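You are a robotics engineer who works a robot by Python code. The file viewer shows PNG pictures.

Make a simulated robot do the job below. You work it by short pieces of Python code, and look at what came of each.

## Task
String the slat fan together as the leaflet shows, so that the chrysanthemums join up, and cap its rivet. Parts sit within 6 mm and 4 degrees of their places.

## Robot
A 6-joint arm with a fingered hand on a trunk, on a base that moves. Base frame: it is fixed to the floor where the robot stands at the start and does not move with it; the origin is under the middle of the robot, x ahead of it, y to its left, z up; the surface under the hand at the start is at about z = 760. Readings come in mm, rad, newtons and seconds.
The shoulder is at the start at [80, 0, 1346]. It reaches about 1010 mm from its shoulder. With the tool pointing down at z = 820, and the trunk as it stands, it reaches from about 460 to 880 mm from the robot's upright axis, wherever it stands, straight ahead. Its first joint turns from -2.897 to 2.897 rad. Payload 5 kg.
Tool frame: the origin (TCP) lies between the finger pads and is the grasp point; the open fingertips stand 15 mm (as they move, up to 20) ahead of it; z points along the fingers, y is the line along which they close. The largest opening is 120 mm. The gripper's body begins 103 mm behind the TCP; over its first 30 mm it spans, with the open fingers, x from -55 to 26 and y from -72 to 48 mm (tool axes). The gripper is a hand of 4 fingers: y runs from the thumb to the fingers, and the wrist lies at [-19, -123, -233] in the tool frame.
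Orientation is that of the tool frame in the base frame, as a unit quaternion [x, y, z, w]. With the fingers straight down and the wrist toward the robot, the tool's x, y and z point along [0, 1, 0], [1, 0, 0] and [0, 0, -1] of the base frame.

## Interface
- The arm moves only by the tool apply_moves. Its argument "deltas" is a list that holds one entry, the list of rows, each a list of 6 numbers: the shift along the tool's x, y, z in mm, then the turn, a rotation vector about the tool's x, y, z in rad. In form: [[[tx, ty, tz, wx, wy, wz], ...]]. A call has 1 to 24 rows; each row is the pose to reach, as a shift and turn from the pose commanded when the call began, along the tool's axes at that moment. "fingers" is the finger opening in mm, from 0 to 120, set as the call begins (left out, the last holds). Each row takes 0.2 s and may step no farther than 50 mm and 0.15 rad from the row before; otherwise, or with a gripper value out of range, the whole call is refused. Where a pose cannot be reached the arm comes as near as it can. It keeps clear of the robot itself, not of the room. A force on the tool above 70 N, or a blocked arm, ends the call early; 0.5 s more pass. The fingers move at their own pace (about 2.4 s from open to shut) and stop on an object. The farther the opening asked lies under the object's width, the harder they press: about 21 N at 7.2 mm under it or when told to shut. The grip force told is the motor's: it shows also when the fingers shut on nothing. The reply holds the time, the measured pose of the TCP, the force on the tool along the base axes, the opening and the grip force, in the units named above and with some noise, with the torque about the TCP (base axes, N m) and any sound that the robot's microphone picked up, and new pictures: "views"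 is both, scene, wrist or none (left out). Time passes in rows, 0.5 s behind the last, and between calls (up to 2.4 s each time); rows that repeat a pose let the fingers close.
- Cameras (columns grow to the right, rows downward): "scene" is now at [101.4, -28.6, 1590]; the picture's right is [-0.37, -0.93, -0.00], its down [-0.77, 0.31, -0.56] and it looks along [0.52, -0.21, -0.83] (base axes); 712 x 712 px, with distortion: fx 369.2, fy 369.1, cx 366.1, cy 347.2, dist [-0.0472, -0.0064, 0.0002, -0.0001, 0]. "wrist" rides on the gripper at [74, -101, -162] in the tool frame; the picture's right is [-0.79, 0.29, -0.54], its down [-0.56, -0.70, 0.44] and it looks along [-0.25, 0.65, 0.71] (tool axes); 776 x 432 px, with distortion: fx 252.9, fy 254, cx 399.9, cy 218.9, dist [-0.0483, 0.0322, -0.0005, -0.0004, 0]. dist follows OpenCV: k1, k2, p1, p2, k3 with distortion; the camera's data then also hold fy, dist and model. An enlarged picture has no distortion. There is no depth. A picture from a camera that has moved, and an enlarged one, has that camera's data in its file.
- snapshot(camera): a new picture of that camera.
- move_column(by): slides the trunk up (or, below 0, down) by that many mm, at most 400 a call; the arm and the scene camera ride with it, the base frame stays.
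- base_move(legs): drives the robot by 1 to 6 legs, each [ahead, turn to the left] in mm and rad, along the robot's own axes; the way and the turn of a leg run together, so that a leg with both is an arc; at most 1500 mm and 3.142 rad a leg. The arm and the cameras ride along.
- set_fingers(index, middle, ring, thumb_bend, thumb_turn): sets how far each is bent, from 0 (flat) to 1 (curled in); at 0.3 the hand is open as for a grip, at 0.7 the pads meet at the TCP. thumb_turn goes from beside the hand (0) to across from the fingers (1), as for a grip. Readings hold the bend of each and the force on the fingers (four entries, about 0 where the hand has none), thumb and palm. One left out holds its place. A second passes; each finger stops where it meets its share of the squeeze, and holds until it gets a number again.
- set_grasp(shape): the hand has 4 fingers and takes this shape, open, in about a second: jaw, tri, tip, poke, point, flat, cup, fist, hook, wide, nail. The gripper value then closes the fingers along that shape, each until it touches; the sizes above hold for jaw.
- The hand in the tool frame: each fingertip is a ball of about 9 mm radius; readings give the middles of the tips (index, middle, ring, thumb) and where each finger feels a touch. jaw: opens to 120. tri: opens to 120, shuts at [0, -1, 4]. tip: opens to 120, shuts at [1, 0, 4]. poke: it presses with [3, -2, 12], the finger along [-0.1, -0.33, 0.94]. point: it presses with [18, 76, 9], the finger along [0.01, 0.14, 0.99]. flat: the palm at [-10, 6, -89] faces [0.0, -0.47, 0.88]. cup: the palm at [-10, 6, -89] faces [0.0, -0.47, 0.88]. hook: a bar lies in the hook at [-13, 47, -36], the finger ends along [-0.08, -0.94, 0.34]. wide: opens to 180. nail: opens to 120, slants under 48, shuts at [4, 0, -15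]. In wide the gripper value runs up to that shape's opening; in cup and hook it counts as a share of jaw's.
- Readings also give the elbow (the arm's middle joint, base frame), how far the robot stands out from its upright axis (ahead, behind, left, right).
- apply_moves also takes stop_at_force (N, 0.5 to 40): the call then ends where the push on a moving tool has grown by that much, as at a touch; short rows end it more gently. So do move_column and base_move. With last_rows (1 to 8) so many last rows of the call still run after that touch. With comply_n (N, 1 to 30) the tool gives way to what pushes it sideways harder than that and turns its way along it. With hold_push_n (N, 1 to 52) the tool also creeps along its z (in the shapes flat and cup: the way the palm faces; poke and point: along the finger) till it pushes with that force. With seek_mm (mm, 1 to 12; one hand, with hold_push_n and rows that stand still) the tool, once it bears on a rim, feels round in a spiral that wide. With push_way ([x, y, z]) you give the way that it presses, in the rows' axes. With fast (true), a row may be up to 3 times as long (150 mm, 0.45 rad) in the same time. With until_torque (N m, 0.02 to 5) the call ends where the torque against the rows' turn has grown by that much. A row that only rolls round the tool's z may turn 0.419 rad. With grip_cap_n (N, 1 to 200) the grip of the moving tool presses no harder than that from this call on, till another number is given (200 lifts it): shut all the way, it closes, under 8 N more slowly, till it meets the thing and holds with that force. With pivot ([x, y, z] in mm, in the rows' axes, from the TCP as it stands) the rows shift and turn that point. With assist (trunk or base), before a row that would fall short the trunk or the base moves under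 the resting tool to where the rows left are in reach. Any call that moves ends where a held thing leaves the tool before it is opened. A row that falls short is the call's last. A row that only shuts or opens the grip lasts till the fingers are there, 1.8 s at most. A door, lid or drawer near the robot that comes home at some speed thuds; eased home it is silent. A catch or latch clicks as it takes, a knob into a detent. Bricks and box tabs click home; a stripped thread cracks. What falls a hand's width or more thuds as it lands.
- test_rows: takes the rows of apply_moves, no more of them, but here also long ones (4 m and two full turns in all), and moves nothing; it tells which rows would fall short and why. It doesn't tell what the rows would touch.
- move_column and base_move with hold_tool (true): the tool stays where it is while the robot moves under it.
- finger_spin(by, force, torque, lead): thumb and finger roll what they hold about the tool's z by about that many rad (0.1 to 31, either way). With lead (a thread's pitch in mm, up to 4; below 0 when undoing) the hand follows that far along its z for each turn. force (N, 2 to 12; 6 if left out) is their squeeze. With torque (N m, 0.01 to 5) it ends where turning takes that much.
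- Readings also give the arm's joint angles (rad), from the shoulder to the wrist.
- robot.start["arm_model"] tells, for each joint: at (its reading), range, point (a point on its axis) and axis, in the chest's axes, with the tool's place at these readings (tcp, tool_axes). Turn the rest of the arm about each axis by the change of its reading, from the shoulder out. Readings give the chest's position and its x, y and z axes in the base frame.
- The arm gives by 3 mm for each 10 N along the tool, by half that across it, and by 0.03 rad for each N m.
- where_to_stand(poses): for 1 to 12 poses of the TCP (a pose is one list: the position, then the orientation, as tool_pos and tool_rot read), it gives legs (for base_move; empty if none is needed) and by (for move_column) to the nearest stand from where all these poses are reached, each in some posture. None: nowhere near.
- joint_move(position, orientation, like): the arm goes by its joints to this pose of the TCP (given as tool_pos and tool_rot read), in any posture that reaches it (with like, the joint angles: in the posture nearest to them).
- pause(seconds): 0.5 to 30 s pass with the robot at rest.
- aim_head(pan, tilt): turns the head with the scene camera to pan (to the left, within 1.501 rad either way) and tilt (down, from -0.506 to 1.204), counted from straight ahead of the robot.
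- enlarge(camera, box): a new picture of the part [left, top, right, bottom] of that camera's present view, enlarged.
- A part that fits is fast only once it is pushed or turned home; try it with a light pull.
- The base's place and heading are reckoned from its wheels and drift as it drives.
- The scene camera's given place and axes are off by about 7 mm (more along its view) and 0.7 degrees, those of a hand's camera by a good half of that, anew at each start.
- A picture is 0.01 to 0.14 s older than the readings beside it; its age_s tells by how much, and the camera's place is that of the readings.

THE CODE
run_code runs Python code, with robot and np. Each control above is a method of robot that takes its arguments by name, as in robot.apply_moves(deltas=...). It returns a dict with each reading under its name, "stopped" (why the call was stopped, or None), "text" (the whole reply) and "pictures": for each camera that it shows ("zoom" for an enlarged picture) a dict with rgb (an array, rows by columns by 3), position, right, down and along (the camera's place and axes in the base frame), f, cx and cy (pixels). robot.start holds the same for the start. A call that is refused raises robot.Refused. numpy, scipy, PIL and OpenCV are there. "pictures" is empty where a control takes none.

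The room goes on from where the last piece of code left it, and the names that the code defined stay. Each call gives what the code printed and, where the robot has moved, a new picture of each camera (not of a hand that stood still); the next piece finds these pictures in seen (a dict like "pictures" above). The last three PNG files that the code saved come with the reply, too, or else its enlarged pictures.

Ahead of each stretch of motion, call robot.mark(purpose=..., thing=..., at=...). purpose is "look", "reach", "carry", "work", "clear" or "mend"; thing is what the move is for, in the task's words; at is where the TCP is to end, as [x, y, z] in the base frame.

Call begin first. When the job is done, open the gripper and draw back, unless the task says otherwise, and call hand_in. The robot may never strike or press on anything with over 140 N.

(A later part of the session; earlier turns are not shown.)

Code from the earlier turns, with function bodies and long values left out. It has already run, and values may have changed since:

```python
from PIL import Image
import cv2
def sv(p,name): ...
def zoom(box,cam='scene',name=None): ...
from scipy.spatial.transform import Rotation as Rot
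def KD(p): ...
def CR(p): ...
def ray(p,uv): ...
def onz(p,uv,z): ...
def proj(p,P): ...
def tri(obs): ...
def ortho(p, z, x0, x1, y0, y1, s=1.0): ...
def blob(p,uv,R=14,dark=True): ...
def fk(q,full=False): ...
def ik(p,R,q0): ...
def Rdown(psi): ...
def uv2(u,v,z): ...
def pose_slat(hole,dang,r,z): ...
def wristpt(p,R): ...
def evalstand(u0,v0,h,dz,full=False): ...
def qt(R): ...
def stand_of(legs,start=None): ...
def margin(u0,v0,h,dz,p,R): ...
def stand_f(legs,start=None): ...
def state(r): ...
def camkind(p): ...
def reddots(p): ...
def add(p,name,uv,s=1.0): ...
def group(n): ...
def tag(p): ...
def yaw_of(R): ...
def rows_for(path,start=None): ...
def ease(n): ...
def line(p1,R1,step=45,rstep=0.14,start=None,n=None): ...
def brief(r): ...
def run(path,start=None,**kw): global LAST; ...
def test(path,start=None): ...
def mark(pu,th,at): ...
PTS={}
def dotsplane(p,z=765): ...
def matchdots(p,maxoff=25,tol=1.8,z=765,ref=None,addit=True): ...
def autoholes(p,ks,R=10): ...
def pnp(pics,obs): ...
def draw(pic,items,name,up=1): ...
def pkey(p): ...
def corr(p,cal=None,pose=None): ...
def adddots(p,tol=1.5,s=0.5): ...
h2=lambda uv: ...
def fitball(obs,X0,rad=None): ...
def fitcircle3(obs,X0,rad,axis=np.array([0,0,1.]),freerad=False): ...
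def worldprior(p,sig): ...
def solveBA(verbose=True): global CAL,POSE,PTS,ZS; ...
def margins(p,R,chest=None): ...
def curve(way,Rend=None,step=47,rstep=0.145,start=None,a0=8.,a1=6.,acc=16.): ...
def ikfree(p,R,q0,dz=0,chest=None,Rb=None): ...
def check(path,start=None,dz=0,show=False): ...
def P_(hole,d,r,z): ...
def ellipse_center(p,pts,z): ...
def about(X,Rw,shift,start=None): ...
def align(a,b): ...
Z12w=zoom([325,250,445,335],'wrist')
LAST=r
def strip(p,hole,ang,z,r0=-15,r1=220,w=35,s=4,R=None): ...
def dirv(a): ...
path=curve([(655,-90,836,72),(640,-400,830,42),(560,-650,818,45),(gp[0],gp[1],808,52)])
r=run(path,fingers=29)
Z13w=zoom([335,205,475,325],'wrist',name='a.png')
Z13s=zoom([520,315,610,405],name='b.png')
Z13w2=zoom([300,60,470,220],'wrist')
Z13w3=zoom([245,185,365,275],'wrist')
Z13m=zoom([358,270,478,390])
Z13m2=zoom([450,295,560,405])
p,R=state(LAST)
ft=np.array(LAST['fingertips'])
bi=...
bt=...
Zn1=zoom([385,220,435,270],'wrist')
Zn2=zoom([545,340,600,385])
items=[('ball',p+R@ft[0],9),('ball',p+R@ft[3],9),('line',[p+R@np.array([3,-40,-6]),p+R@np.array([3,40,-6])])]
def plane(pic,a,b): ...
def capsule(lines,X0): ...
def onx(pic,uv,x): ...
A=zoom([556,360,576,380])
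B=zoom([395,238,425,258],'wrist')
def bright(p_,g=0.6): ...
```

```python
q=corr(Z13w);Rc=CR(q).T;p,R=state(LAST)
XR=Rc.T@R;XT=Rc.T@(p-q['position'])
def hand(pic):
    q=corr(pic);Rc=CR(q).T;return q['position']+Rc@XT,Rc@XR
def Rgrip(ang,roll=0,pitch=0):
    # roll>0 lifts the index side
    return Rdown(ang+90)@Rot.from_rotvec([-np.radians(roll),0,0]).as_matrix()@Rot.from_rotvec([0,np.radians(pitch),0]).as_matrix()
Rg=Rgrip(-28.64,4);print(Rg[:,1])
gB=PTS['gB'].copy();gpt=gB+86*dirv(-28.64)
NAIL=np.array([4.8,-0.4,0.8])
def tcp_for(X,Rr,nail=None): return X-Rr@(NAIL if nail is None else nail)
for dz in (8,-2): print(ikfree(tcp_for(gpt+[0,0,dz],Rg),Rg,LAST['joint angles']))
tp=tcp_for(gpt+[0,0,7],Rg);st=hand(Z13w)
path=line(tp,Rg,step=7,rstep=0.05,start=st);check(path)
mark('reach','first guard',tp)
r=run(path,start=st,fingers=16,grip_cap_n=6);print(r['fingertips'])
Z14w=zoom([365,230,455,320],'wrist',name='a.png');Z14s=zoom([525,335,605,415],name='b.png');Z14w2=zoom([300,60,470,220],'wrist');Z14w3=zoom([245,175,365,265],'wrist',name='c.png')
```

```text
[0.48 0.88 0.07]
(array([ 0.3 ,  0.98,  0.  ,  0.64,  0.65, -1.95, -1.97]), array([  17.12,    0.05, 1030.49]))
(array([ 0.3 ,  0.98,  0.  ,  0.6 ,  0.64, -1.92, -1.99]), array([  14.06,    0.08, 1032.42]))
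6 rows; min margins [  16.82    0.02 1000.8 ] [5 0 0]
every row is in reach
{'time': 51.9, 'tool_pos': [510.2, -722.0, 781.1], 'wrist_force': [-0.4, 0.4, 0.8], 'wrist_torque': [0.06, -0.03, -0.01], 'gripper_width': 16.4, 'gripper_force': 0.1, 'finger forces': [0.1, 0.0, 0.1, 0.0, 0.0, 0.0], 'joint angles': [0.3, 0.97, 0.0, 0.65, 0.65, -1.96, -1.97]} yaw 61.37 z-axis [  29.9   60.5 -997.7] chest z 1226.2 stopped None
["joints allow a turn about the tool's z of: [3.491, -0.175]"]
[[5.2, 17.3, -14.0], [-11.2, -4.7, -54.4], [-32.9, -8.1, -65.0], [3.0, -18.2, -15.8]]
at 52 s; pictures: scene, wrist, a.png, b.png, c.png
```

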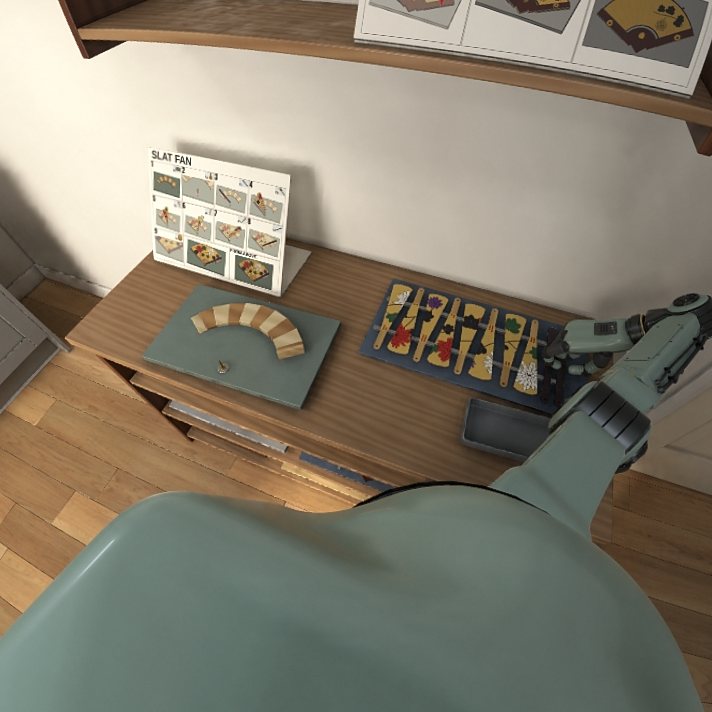

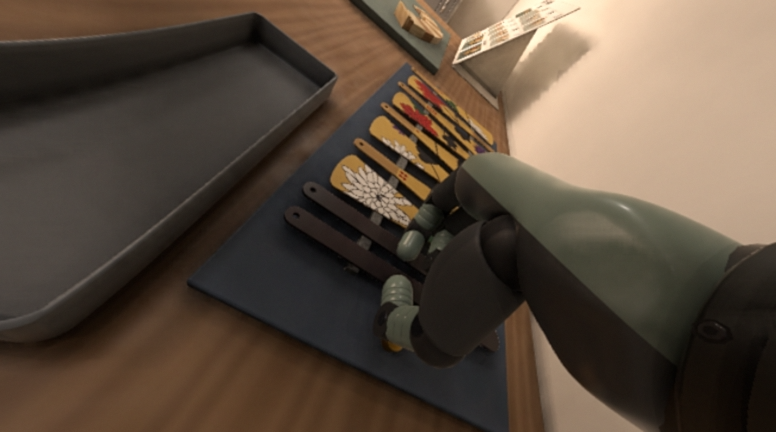

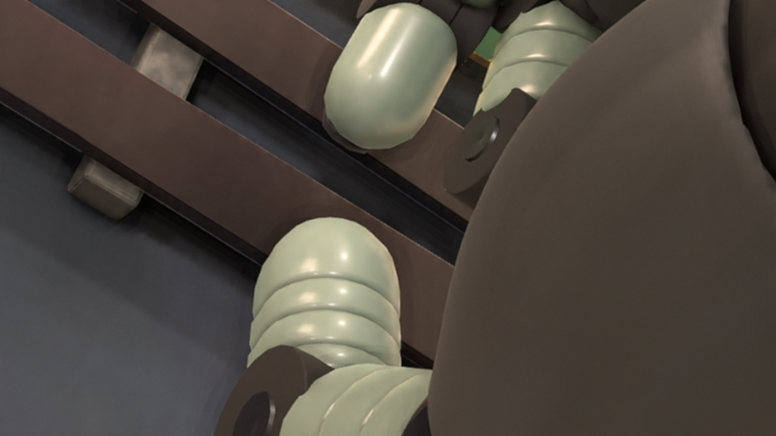

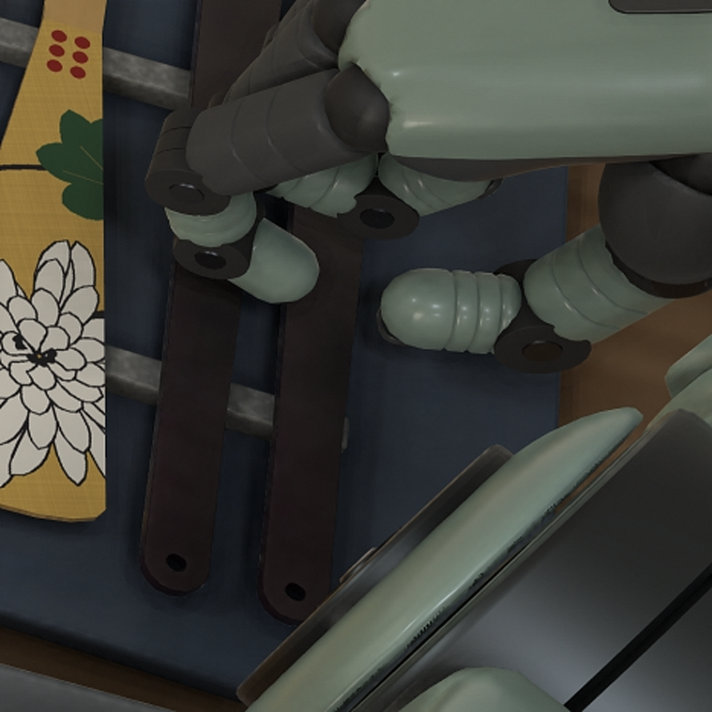

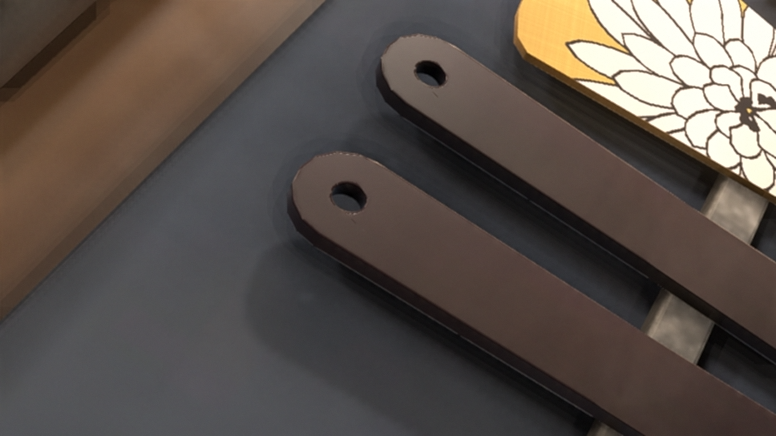

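```python
add(Z14w3,'gA',(430,73.5));add(Z14w3,'gB',(348,197.5));add(Z14s,'gA',(176,562.5));add(Z14s,'gB',(295.5,591.5));add(Z13w3,'gA',(298.5,121.5));add(Z13w3,'gB',(234.7,268))
print(adddots(Z14w2),adddots(Z14s));Z14m=zoom([420,280,540,400]);print(adddots(Z14m))
sd=solveBA();gB=PTS['gB'].copy();gA=PTS['gA'].copy()
p,R=hand(Z14w);print(p,LAST['tool_pos'],yaw_of(R));ft=np.array(LAST['fingertips'])
bi=fitball([(Z14w,[(324,100),(330,125),(352,145),(380,149),(408,139),(333,68)]),(Z14s,[(319,270),(314,288),(298,300),(275,302),(310,252)])],p+R@ft[0])
bt=fitball([(Z14w,[(262,268),(280,238),(303,222),(330,217),(360,227),(388,252)]),(Z14s,[(381,302),(388,283),(403,271),(425,268),(386,322),(400,341)])],p+R@ft[3])
def inslat(X,h,a): d=dirv(a);l=dirv(a+90);X=X-h;return np.array([X@d,X@l,X[2]])
print(bi,R.T@(bi[0][:3]-p),ft[0],inslat(bi[0][:3],gB,-28.64));print(bt,R.T@(bt[0][:3]-p),ft[3],inslat(bt[0][:3],gB,-28.64))
X,e=tri([(corr(Z14w),(254,417)),(corr(Z14s),(543,349))]);print('thumb joint',R.T@(X-p),inslat(X,gB,-28.64),e)
print('gA',inslat(gA,gB,-28.64),'cap',inslat(PTS['cap'],gB,-28.64))
zi=bi[0][2]-8.5
for uv in [(322,122),(340,143),(363,153)]: print('index nail',inslat(onz(corr(Z14w),uv,zi),gB,-28.64))
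for uv in [(376,315),(380,330),(395,342)]: print('thumb nail',inslat(onz(corr(Z14s),uv,bt[0][2]-10.5),gB,-28.64))
for uv in [(187,102),(300,172),(440,260)]: print('B left edge',inslat(onz(corr(Z14w),uv,gB[2]),gB,-28.64))
for uv in [(204,46),(290,100),(460,215)]: print('A right edge',inslat(onz(corr(Z14w),uv,gB[2]),gB,-28.64))
```

```text
(4, 4, array([ 0.46, -1.1 ,  0.  ])) (6, 6, array([ 0.35,  0.08, -0.  ]))
(29, 29, array([0.4 , 0.16, 0.  ]))
s [ -1.75  -0.73 -12.68   3.84   3.95   3.1 ] [0.62 1.53 2.1  0.68 0.86 1.02]
w [-1.64 -1.77  3.54 -0.54  2.47  2.31] [1.4  1.14 1.76 1.   0.98 1.04]
zs 772.6899852209085 2.4271908419852832
w [ 390.5 -760.2  967.9] [ 0.05 -0.45  0.08  0.37 -0.21  0.19]
s [ 150.3 -225.1 1472.4] [-0.   -0.05  0.15  0.1   0.04 -0.14]
w [ 390.9 -784.7  936.6] [ 0.19  0.38  0.23 -0.63  0.28  0.05]
s [ 150.3 -224.9 1472.4] [-0.15 -0.23  0.03  0.07 -0.07  0.07]
s 2772 6 rms 0.18 d30 [0.35 0.09] | w 1213 2 rms 0.38 gA [-0.27  0.51] | s 3117 8 rms 0.13 gB [-0.26  0.14] | w 1212 2 rms 0.34 gA [ 0.06 -0.57] | w 681 4 rms 0.09 d32 [0.04 0.18] | s 2151 29 rms 0.09 d11 [ 0.27 -0.09] | 
[ 510.   -721.29  782.62] [510.2, -722.0, 781.1] 61.43647849328052
(array([ 511.9 , -704.64,  790.97,    8.33]), np.float64(0.14719290694531453)) [ 6.33 16.05 -7.27] [  5.2  17.3 -14. ] [83.55 16.41 17.02]
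(array([ 496.48, -736.54,  791.08,   10.19]), np.float64(0.2299171575243049)) [  4.64 -19.25  -9.73] [  3.  -18.2 -15.8] [ 85.3  -18.98  17.12]
thumb joint [ 13.22 -44.26 -18.87] [ 76.81 -44.55  24.64] [np.float64(0.031733962346164046), np.float64(0.03173396234604575)]
gA [-2.28 28.62 -0.04] cap [105.13 -42.26  -3.81]
index nail [79.78 13.28  8.52]
index nail [84.09 11.65  8.52]
index nail [88.7  12.55  8.52]
thumb nail [ 86.39 -11.32   6.62]
thumb nail [ 81.98 -12.58   6.62]
thumb nail [ 79.57 -16.47   6.62]
B left edge [59.44  8.14  0.  ]
B left edge [82.53  8.53  0.  ]
B left edge [113.22   8.81   0.  ]
A right edge [58.17 19.87  0.  ]
A right edge [76.34 20.32  0.  ]
A right edge [115.27  19.67   0.  ]
at 52 s; pictures: 164_zoom.png
```

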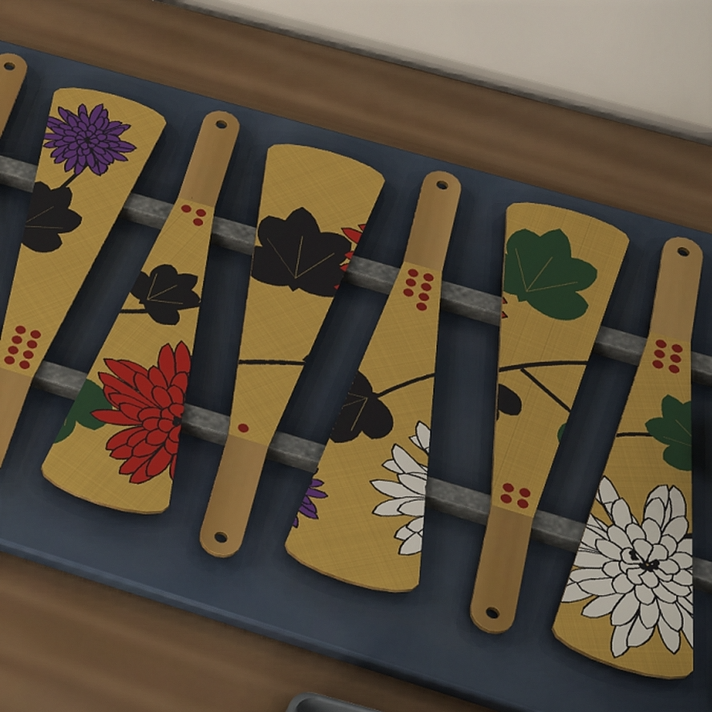

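```python
st=hand(Z14w);p,R=st;l=dirv(-28.64+90)
path=[(p-1.6*l*f+[0,0,-z],R) for f,z in ((.7,2),(1,4.5),(1,6.5),(1,8),(1,9.2),(1,10.2))]
mark('reach','first guard',path[-1][0])
r=run(path,start=st,stop_at_force=2);print(r['fingertips'],r.get('touch'))
Z15w=zoom([365,230,455,320],'wrist',name='a.png');Z15s=zoom([525,335,605,415],name='b.png');Z15w2=zoom([300,60,470,220],'wrist');Z15w3=zoom([255,165,375,255],'wrist')
print(hand(Z15w)[0]-p)
draw(Z15w3,[('circ',gA,2.4),('circ',gB,2.4)],'c.png')
```

```text
{'time': 53.4, 'tool_pos': [508.5, -724.4, 771.2], 'wrist_force': [-0.5, -0.1, 0.6], 'wrist_torque': [0.01, 0.03, -0.01], 'gripper_width': 16.4, 'gripper_force': 0.1, 'finger forces': [0.6, 0.0, 0.0, 0.0, 0.0, 0.0], 'joint angles': [0.3, 0.98, 0.0, 0.59, 0.64, -1.92, -2.0]} yaw 61.37 z-axis [  29.9   60.5 -997.7] chest z 1226.2 stopped None
['touch: [[3.8, 21.6, -6.8], -, -, -]', "joints allow a turn about the tool's z of: [3.491, -0.175]"]
[[5.2, 17.3, -14.0], [-11.2, -4.7, -54.4], [-32.9, -8.1, -65.0], [3.0, -18.2, -15.8]] [[3.8, 21.6, -6.8], None, None, None]
[ -0.58  -2.5  -10.12]
at 53 s; pictures: scene, wrist, a.png, b.png, c.png
```

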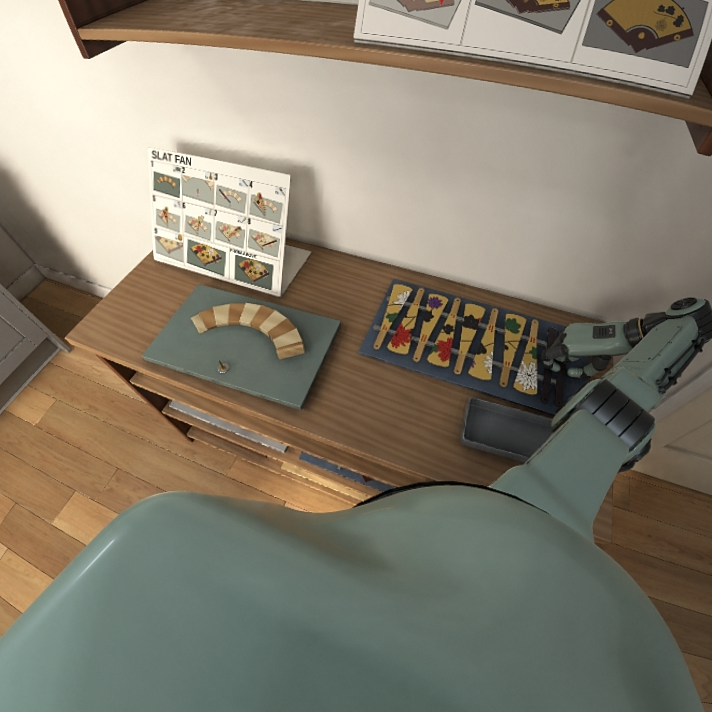

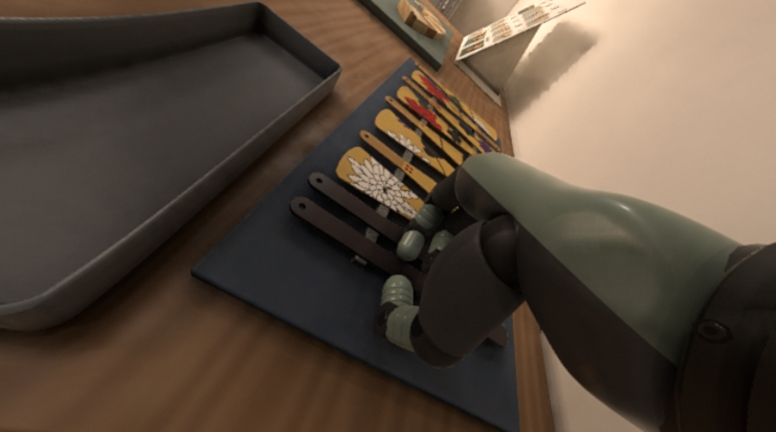

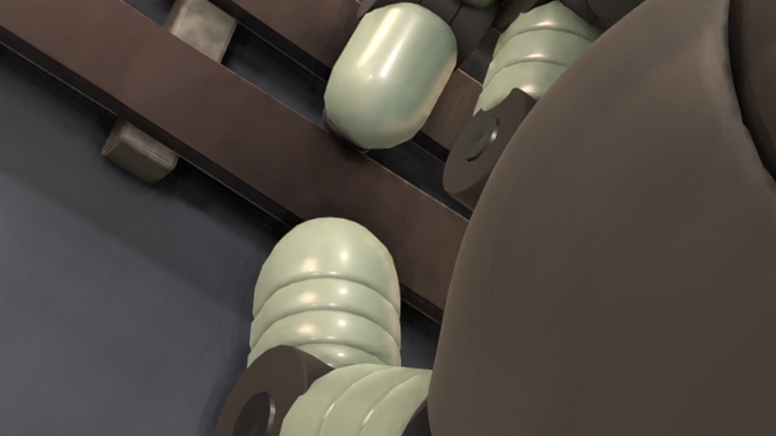

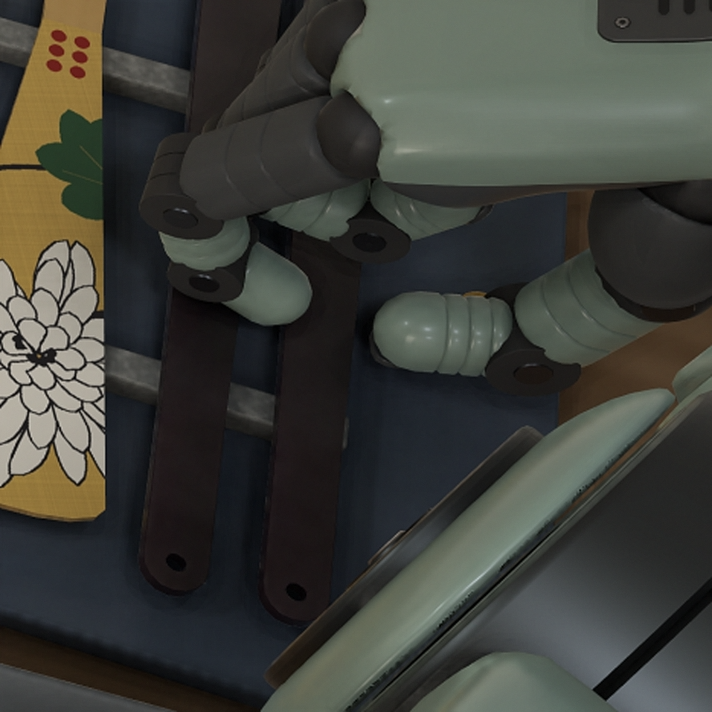

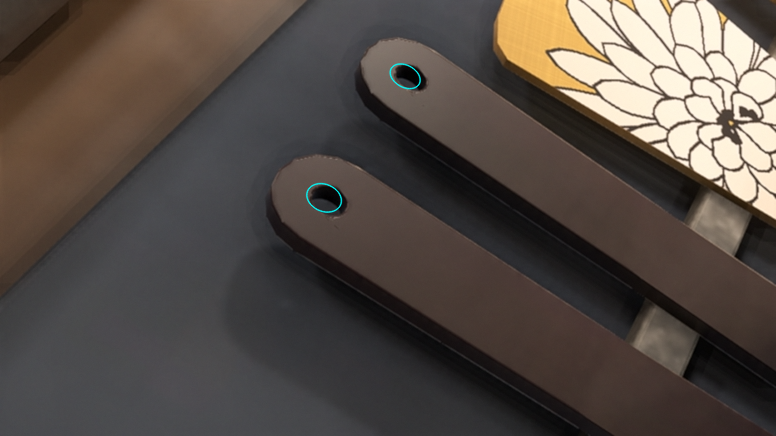

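```python
p,R=state(LAST);mark('reach','first guard',p)
r=robot.apply_moves(deltas=[[[0]*6]],fingers=0,grip_cap_n=7);LAST=r;brief(r);print(r['fingertips'])
Z16w=zoom([365,230,455,320],'wrist',name='a.png');Z16s=zoom([525,335,605,415],name='b.png');Z16w3=zoom([255,165,375,255],'wrist')
draw(Z16w3,[('circ',gA,2.4),('circ',gB,2.4)],'c.png')
```

```text
{'time': 54.5, 'tool_pos': [508.5, -724.5, 771.2], 'wrist_force': [0.1, 0.2, 1.4], 'wrist_torque': [-0.06, 0.03, 0.03], 'gripper_width': 10.4, 'gripper_force': 6.9, 'finger forces': [5.9, 0.1, 0.0, 0.1, 6.3, 0.0], 'joint angles': [0.3, 0.98, 0.0, 0.6, 0.64, -1.92, -2.0]} yaw 61.37 z-axis [  29.9   60.5 -997.7] chest z 1226.2 stopped None
['mean force: [-0.05, -0.17, 0.78]', 'touch: [[-0.3, 8.3, -7.1], -, -, [-1.9, -9.7, -6.5]]', "joints allow a turn about the tool's z of: [3.491, -0.175]"]
[[5.0, 14.8, -14.6], [-11.5, -4.6, -60.7], [-33.2, -7.6, -69.8], [2.3, -16.8, -16.5]]
at 55 s; pictures: scene, wrist, a.png, b.png, c.png
```

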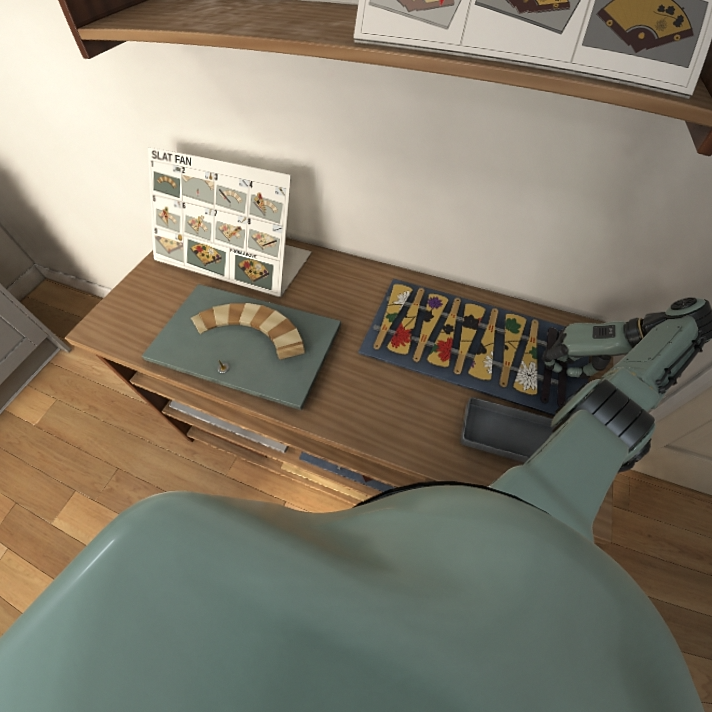

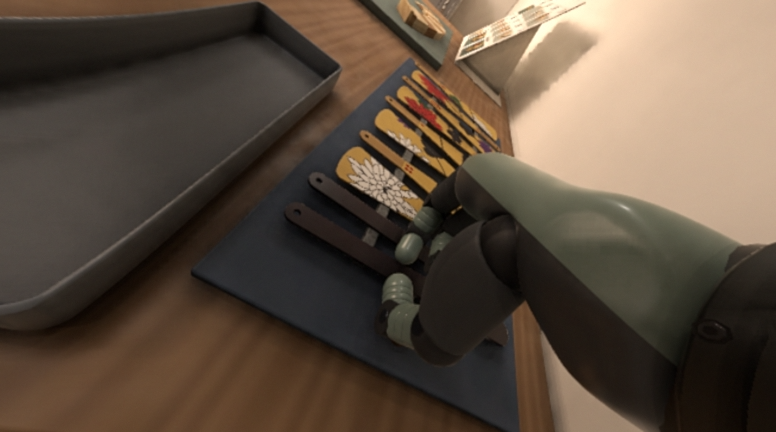

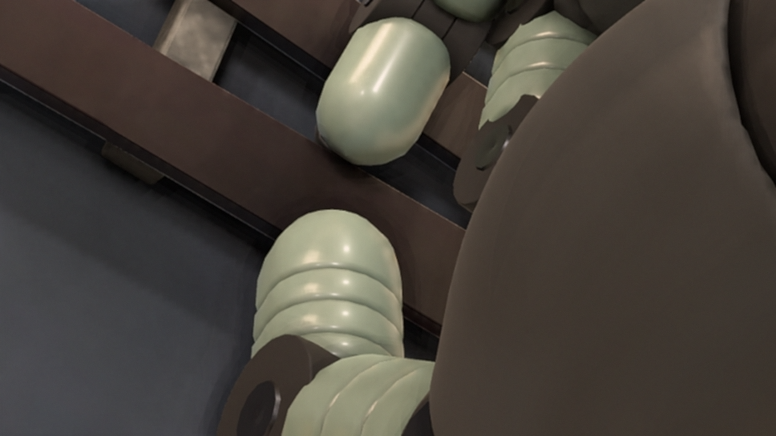

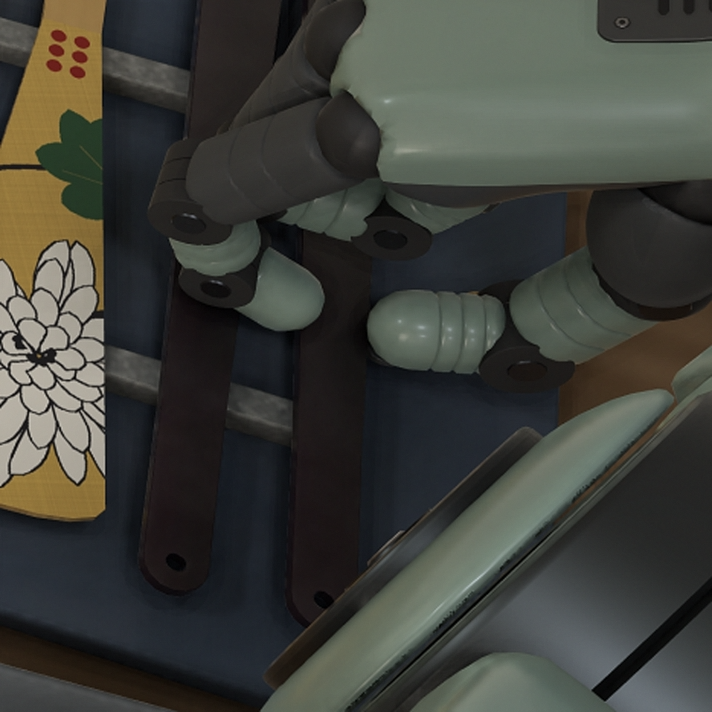

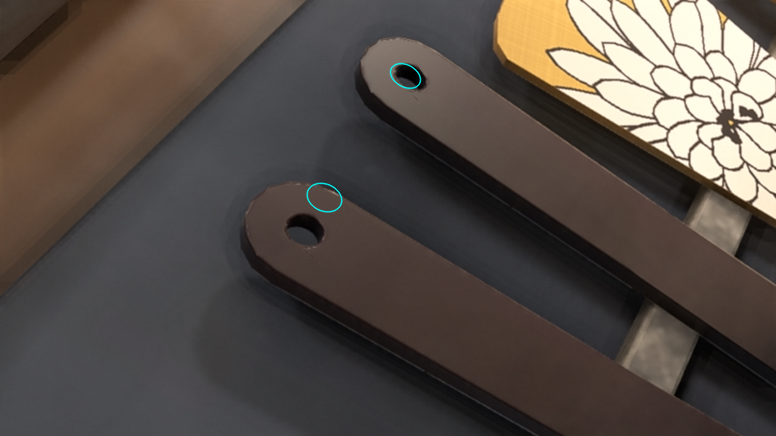

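```python
p,R=state(LAST)
path=[(p+[0,0,z],R) for z in (3,9,16)];mark('carry','first guard',path[-1][0])
r=run(path);print(r['fingertips'],r.get('touch'))
Z17w=zoom([255,165,535,365],'wrist',name='a.png');Z17s=zoom([520,305,630,415],name='b.png');Z17w3=zoom([255,165,375,255],'wrist',name='c.png');Z17w2=zoom([300,60,470,220],'wrist');Z17w4=zoom([460,305,540,365],'wrist')
```

```text
{'time': 55.5, 'tool_pos': [508.8, -723.8, 787.1], 'wrist_force': [-0.6, -0.6, -0.5], 'wrist_torque': [-0.03, 0.02, 0.0], 'gripper_width': 10.3, 'gripper_force': 6.7, 'finger forces': [6.4, 0.0, 0.1, 0.0, 6.3, 0.0], 'joint angles': [0.3, 0.97, 0.0, 0.66, 0.65, -1.97, -1.96]} yaw 61.37 z-axis [  29.9   60.5 -997.7] chest z 1226.2 stopped None
['touch: [[-0.8, 8.2, -7.2], -, -, [-1.8, -9.8, -6.4]]', "joints allow a turn about the tool's z of: [3.491, -0.175]"]
[[5.0, 14.8, -14.6], [-11.7, -2.4, -69.2], [-32.4, -4.3, -77.9], [2.3, -16.8, -16.5]] [[-0.8, 8.2, -7.2], None, None, [-1.8, -9.8, -6.4]]
at 56 s; pictures: scene, wrist, a.png, b.png, c.png
```

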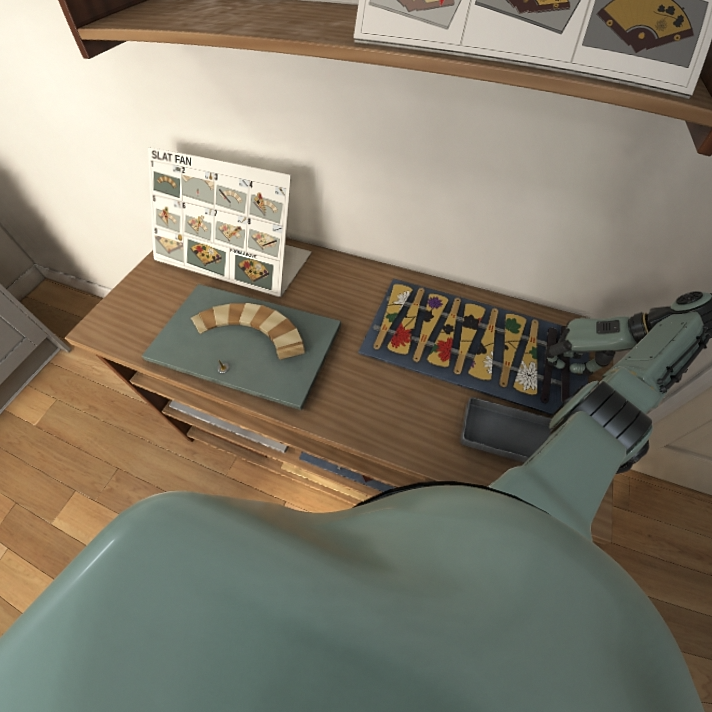

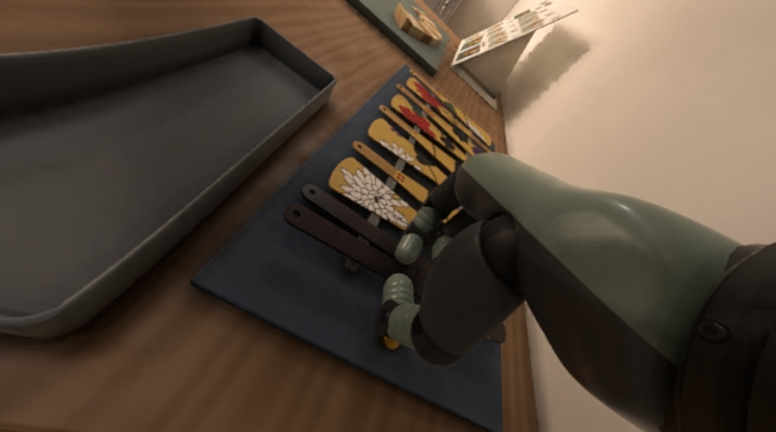

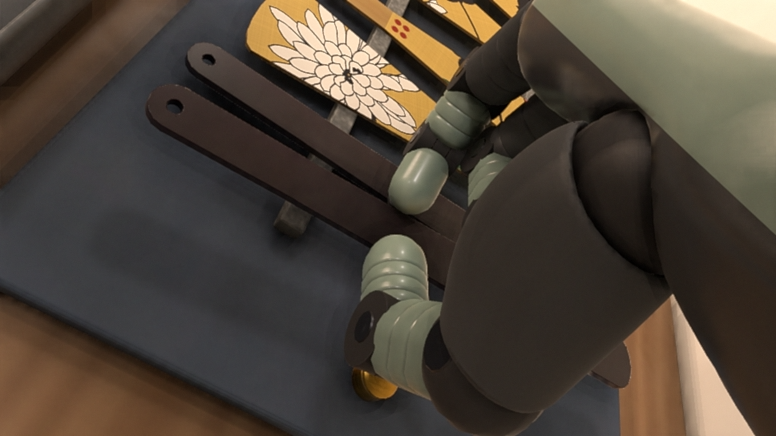

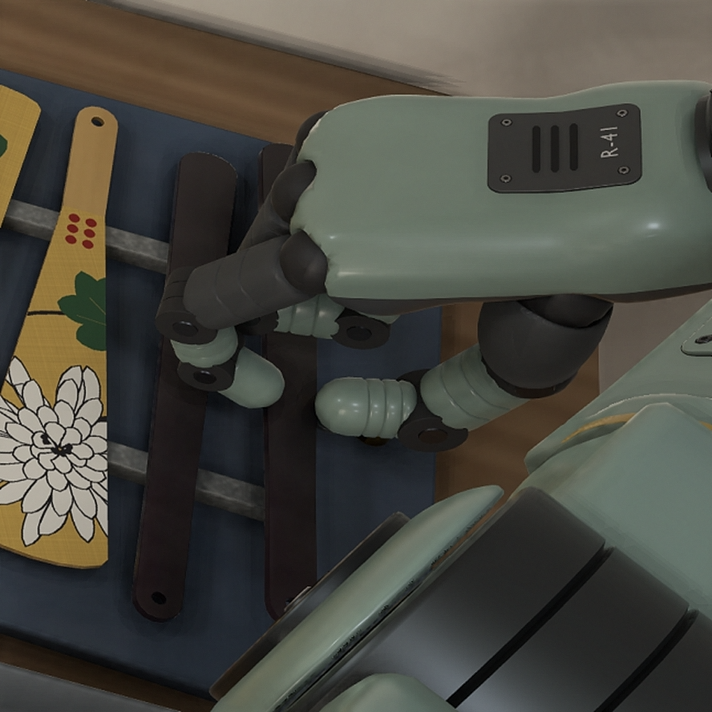

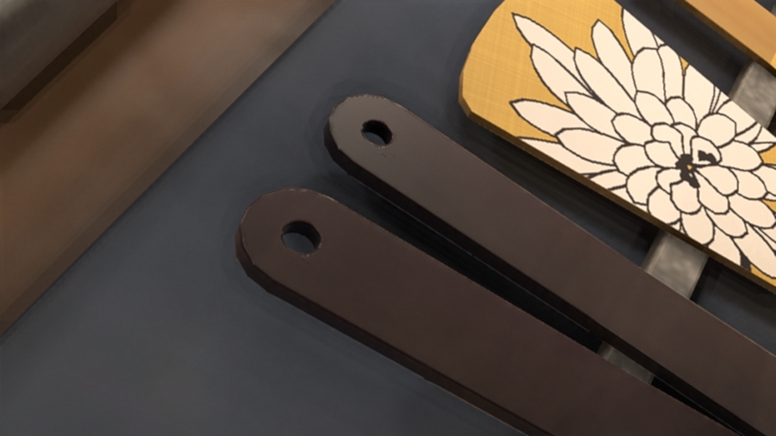

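```python
add(Z16w3,'gA',(406.5,77.5));add(Z16s,'gA',(175.5,562));print(adddots(Z16s));add(Z17w3,'gA',(376.5,132.5));print(adddots(Z17w2),adddots(Z17s))
sd=solveBA(0)
zt=PTS['gA'][2]
h16=onz(corr(Z16w3),(305.3,231),zt);print('hole',h16, tri([(corr(Z16w3),(305.3,231)),(corr(Z16s),(323,599))]))
E=np.array([onz(corr(Z16w3),u,zt) for u in [(360,209),(500,290),(700,403)]]+[onz(corr(Z16w),u,zt) for u in [(213,82),(300,134),(440,213)]])
EE=np.array([inslat(e,h16,-28.64) for e in E]);print(EE)
hwid=lambda r_:8+2.75*r_/201
a=np.degrees(np.polyfit(EE[:,0],EE[:,1]-hwid(EE[:,0]),1)[0]);print('angle',-28.64+a)
p16,R16=hand(Z16w3);p17,R17=hand(Z17w3)
hT=R16.T@(h16-p16);dT=R16.T@dirv(-28.64+a);nT=R16.T@np.array([0,0,1.]);print(hT,dT,nT)
o,v=ray(corr(Z17w3),(301,237));o=R17.T@(o-p17);v=R17.T@v
print('hole now (same x)',o+v*(hT[0]-o[0])/v[0],'(same y)',o+v*(hT[1]-o[1])/v[1])
sv(Z17w4,'a.png')
```

```text
(6, 6, array([ 0.23,  0.  , -0.  ]))
(5, 5, array([1.73, 1.33, 0.  ])) (6, 6, array([-0.14, -0.13, -0.  ]))
hole [ 428.2  -685.03  773.8 ] (array([ 427.96, -685.18,  773.92]), [np.float64(0.21077250355543767), np.float64(0.2107725035554193)])
[[  3.94   8.31   0.  ]
 [ 27.11   9.72   0.  ]
 [ 63.31  12.39   0.  ]
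 [ 58.97  10.89   0.  ]
 [ 75.91  11.61   0.  ]
 [104.81  13.68   0.  ]]
angle -26.461318511760286
[89.6  -4.81 -1.03] [-1.    0.04 -0.  ] [ 0.01  0.07 -1.  ]
hole now (same x) [89.6  -5.6  -0.38] (same y) [89.71 -4.81  0.95]
at 56 s; pictures: a.png
```

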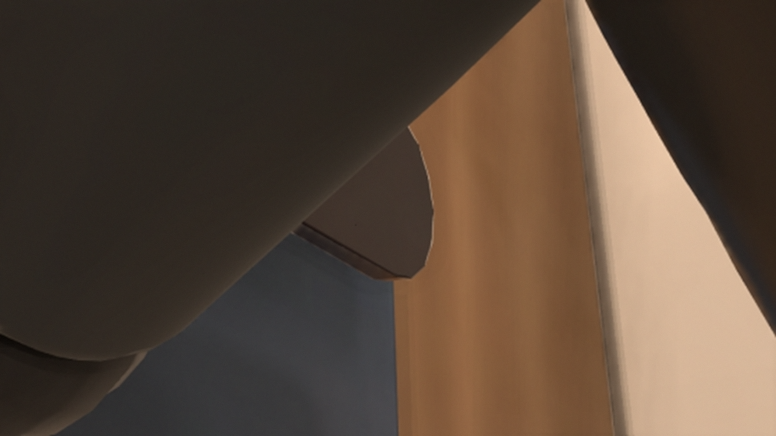

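```python
Zb=zoom([135,265,350,440],name='a.png');Zl=zoom([225,243,287,300]);Image.fromarray(Zl['rgb']).resize((1424,1424),Image.BICUBIC).save('b.png')
ring=PTS['ring'].copy()
for n in sorted(PTS):
    if n[0] in 'ios' or n=='bA':
        d=PTS[n]-ring;print(n,'r %.1f ang %.2f z %.1f'%(np.hypot(d[0],d[1]),np.degrees(np.arctan2(d[1],d[0])),d[2]),end=' | ')
```

```text
bA r 292.8 ang 17.96 z -3.5 | i0 r 125.2 ang 31.50 z 0.0 | i1 r 124.8 ang 22.27 z 4.1 | i2 r 125.7 ang 11.55 z 6.0 | i3 r 126.1 ang -1.30 z 7.4 | i4 r 125.0 ang -14.62 z 11.2 | i5 r 125.6 ang -27.48 z 12.1 | i6 r 125.7 ang -40.53 z 14.1 | i7 r 125.9 ang -53.44 z 16.0 | i8 r 125.8 ang -66.61 z 18.9 | o0 r 184.9 ang 30.52 z 0.0 | o1 r 184.2 ang 23.65 z 4.1 | o2 r 185.8 ang 12.10 z 6.0 | o3 r 186.1 ang -0.80 z 7.4 | o4 r 184.9 ang -13.96 z 11.2 | o5 r 185.7 ang -26.84 z 12.1 | o6 r 185.7 ang -39.85 z 14.1 | o7 r 185.7 ang -52.77 z 16.0 | o8 r 185.6 ang -66.04 z 18.9 | sbi r 126.1 ang -86.67 z -3.4 | sbo r 185.1 ang -84.43 z -3.4 | sti r 126.4 ang -87.03 z 25.6 | sto r 185.4 ang -84.93 z 25.6 |
at 56 s; pictures: a.png, b.png
```

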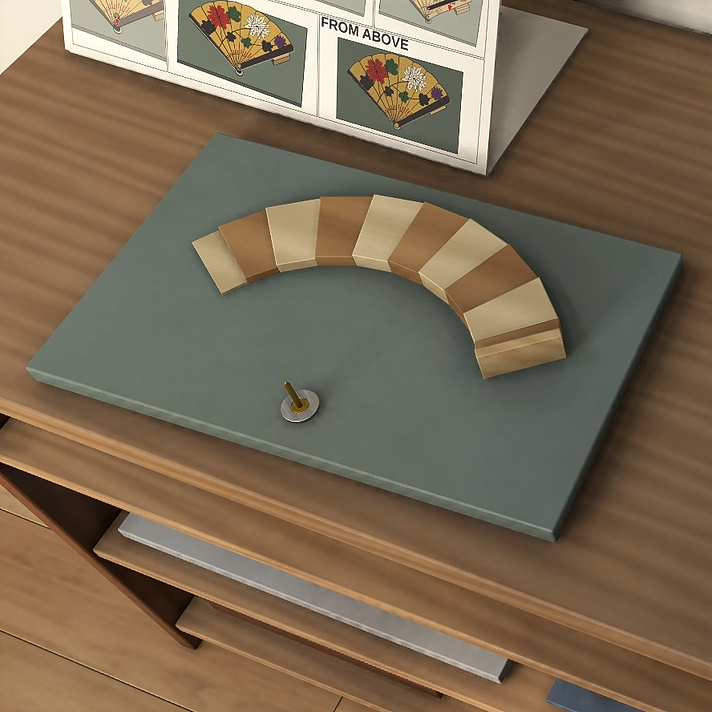

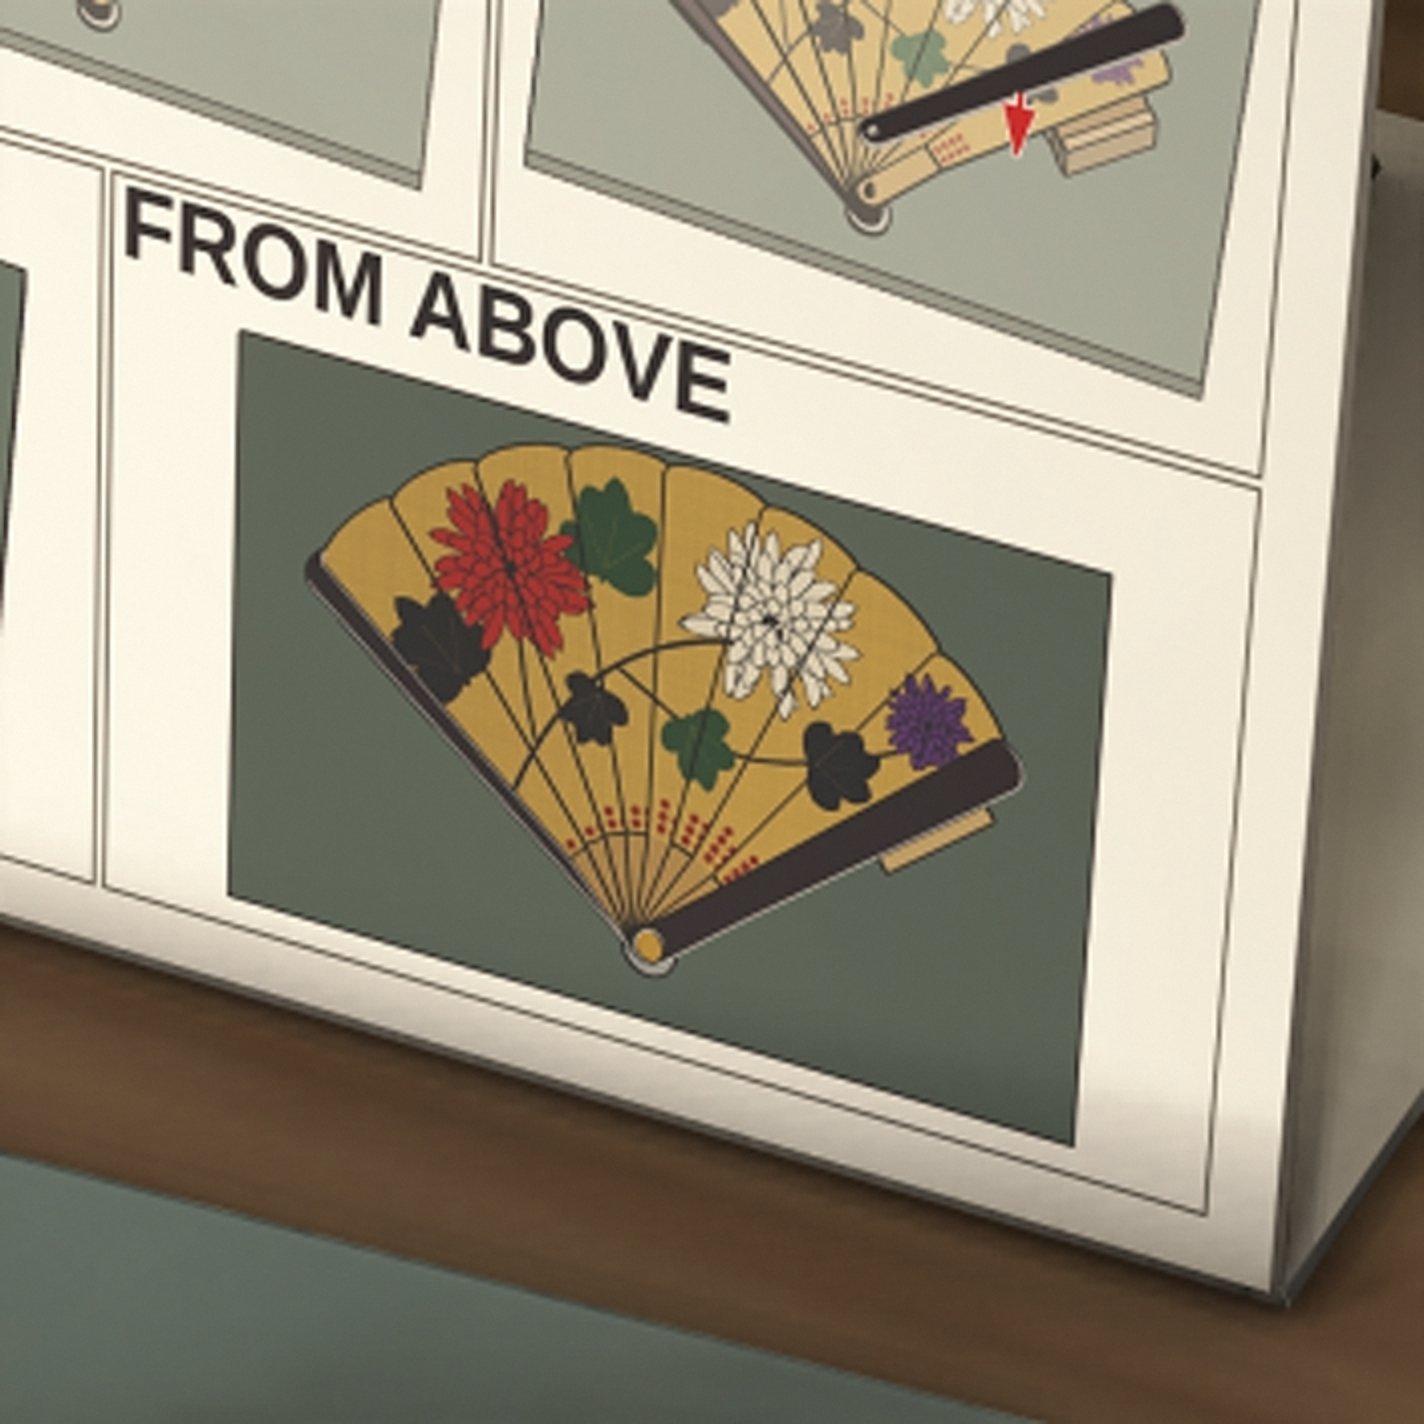

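```python
zb=ring[2]-3.5
BC=np.array([onz(corr(Zb),u,zb) for u in [(218,133),(684,254),(555,532),(25,368)]]);print(BC)
for i in range(4):
    d=BC[(i+1)%4]-BC[i];print(np.linalg.norm(d),np.degrees(np.arctan2(d[1],d[0])))
Hh=cv2.getPerspectiveTransform(np.float32([(240,329),(1112,576),(1073,1146),(228,893)]),np.float32(BC[:,:2]))
def lf(u): return cv2.perspectiveTransform(np.float32([[u]]),Hh)[0,0]
c=lf((650,947));print('cap',c,'ring',ring, lf((650,955)))
def ang(u,c=c): d=lf(u)-c;return np.round([np.degrees(np.arctan2(d[1],d[0])),np.hypot(*d)],2)
for n,u in {'g0 left':(306,578),'s1 left':(322,556),'s2 left':(390,499),'s3':(476,462),'s4':(569,456),'s5':(666,468),'s6':(764,510),'s7':(858,571),'s8':(938,654),'g9 left':(1000,739),'g9 right':(1022,783),'stop':(996,820)}.items(): print(n,ang(u))
def ang2(a,b): d=lf(b)-lf(a);return round(float(np.degrees(np.arctan2(d[1],d[0]))),2)
print('g0 left edge',ang2((622,935),(306,578)),'g9 left',ang2((660,925),(1000,739)),'g9 right',ang2((675,958),(1020,787)),'stop',ang2((888,873),(996,820)))
d=PTS['sto']-PTS['sti'];print(np.degrees(np.arctan2(d[1],d[0])))
for k in range(9):
    d=PTS['o%d'%k]-PTS['i%d'%k];print(k,round(np.degrees(np.arctan2(d[1],d[0])),2),end='; ')
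```

```text
[[ 892.54  127.32  773.87]
 [ 715.03 -239.36  773.87]
 [ 496.11 -133.79  773.87]
 [ 674.54  234.83  773.87]]
407.392506370609 -115.83150558262012
243.04166815621332 154.25419978884423
409.5288376846455 64.17129680041975
243.06789147225726 -26.249387480084625
cap [613.42  36.08] ring [613.99  37.42 777.37] [610.22  37.45]
g0 left [ 30.08 205.37]
s1 left [ 26.32 205.95]
s2 left [ 13.68 205.53]
s3 [  0.35 205.26]
s4 [-12.42 203.14]
s5 [-25.31 203.98]
s6 [-38.4  203.04]
s7 [-51.54 204.41]
s8 [-64.44 204.09]
g9 left [-76.01 205.73]
g9 right [-81.38 205.32]
stop [-84.22 186.13]
g0 left edge 28.22 g9 left -77.63 g9 right -79.32 stop -79.44
-80.44563637046404
0 28.48; 1 26.56; 2 13.25; 3 0.25; 4 -12.6; 5 -25.51; 6 -38.44; 7 -51.37; 8 -64.83;
at 56 s; pictures: none, as the robot has not moved
```

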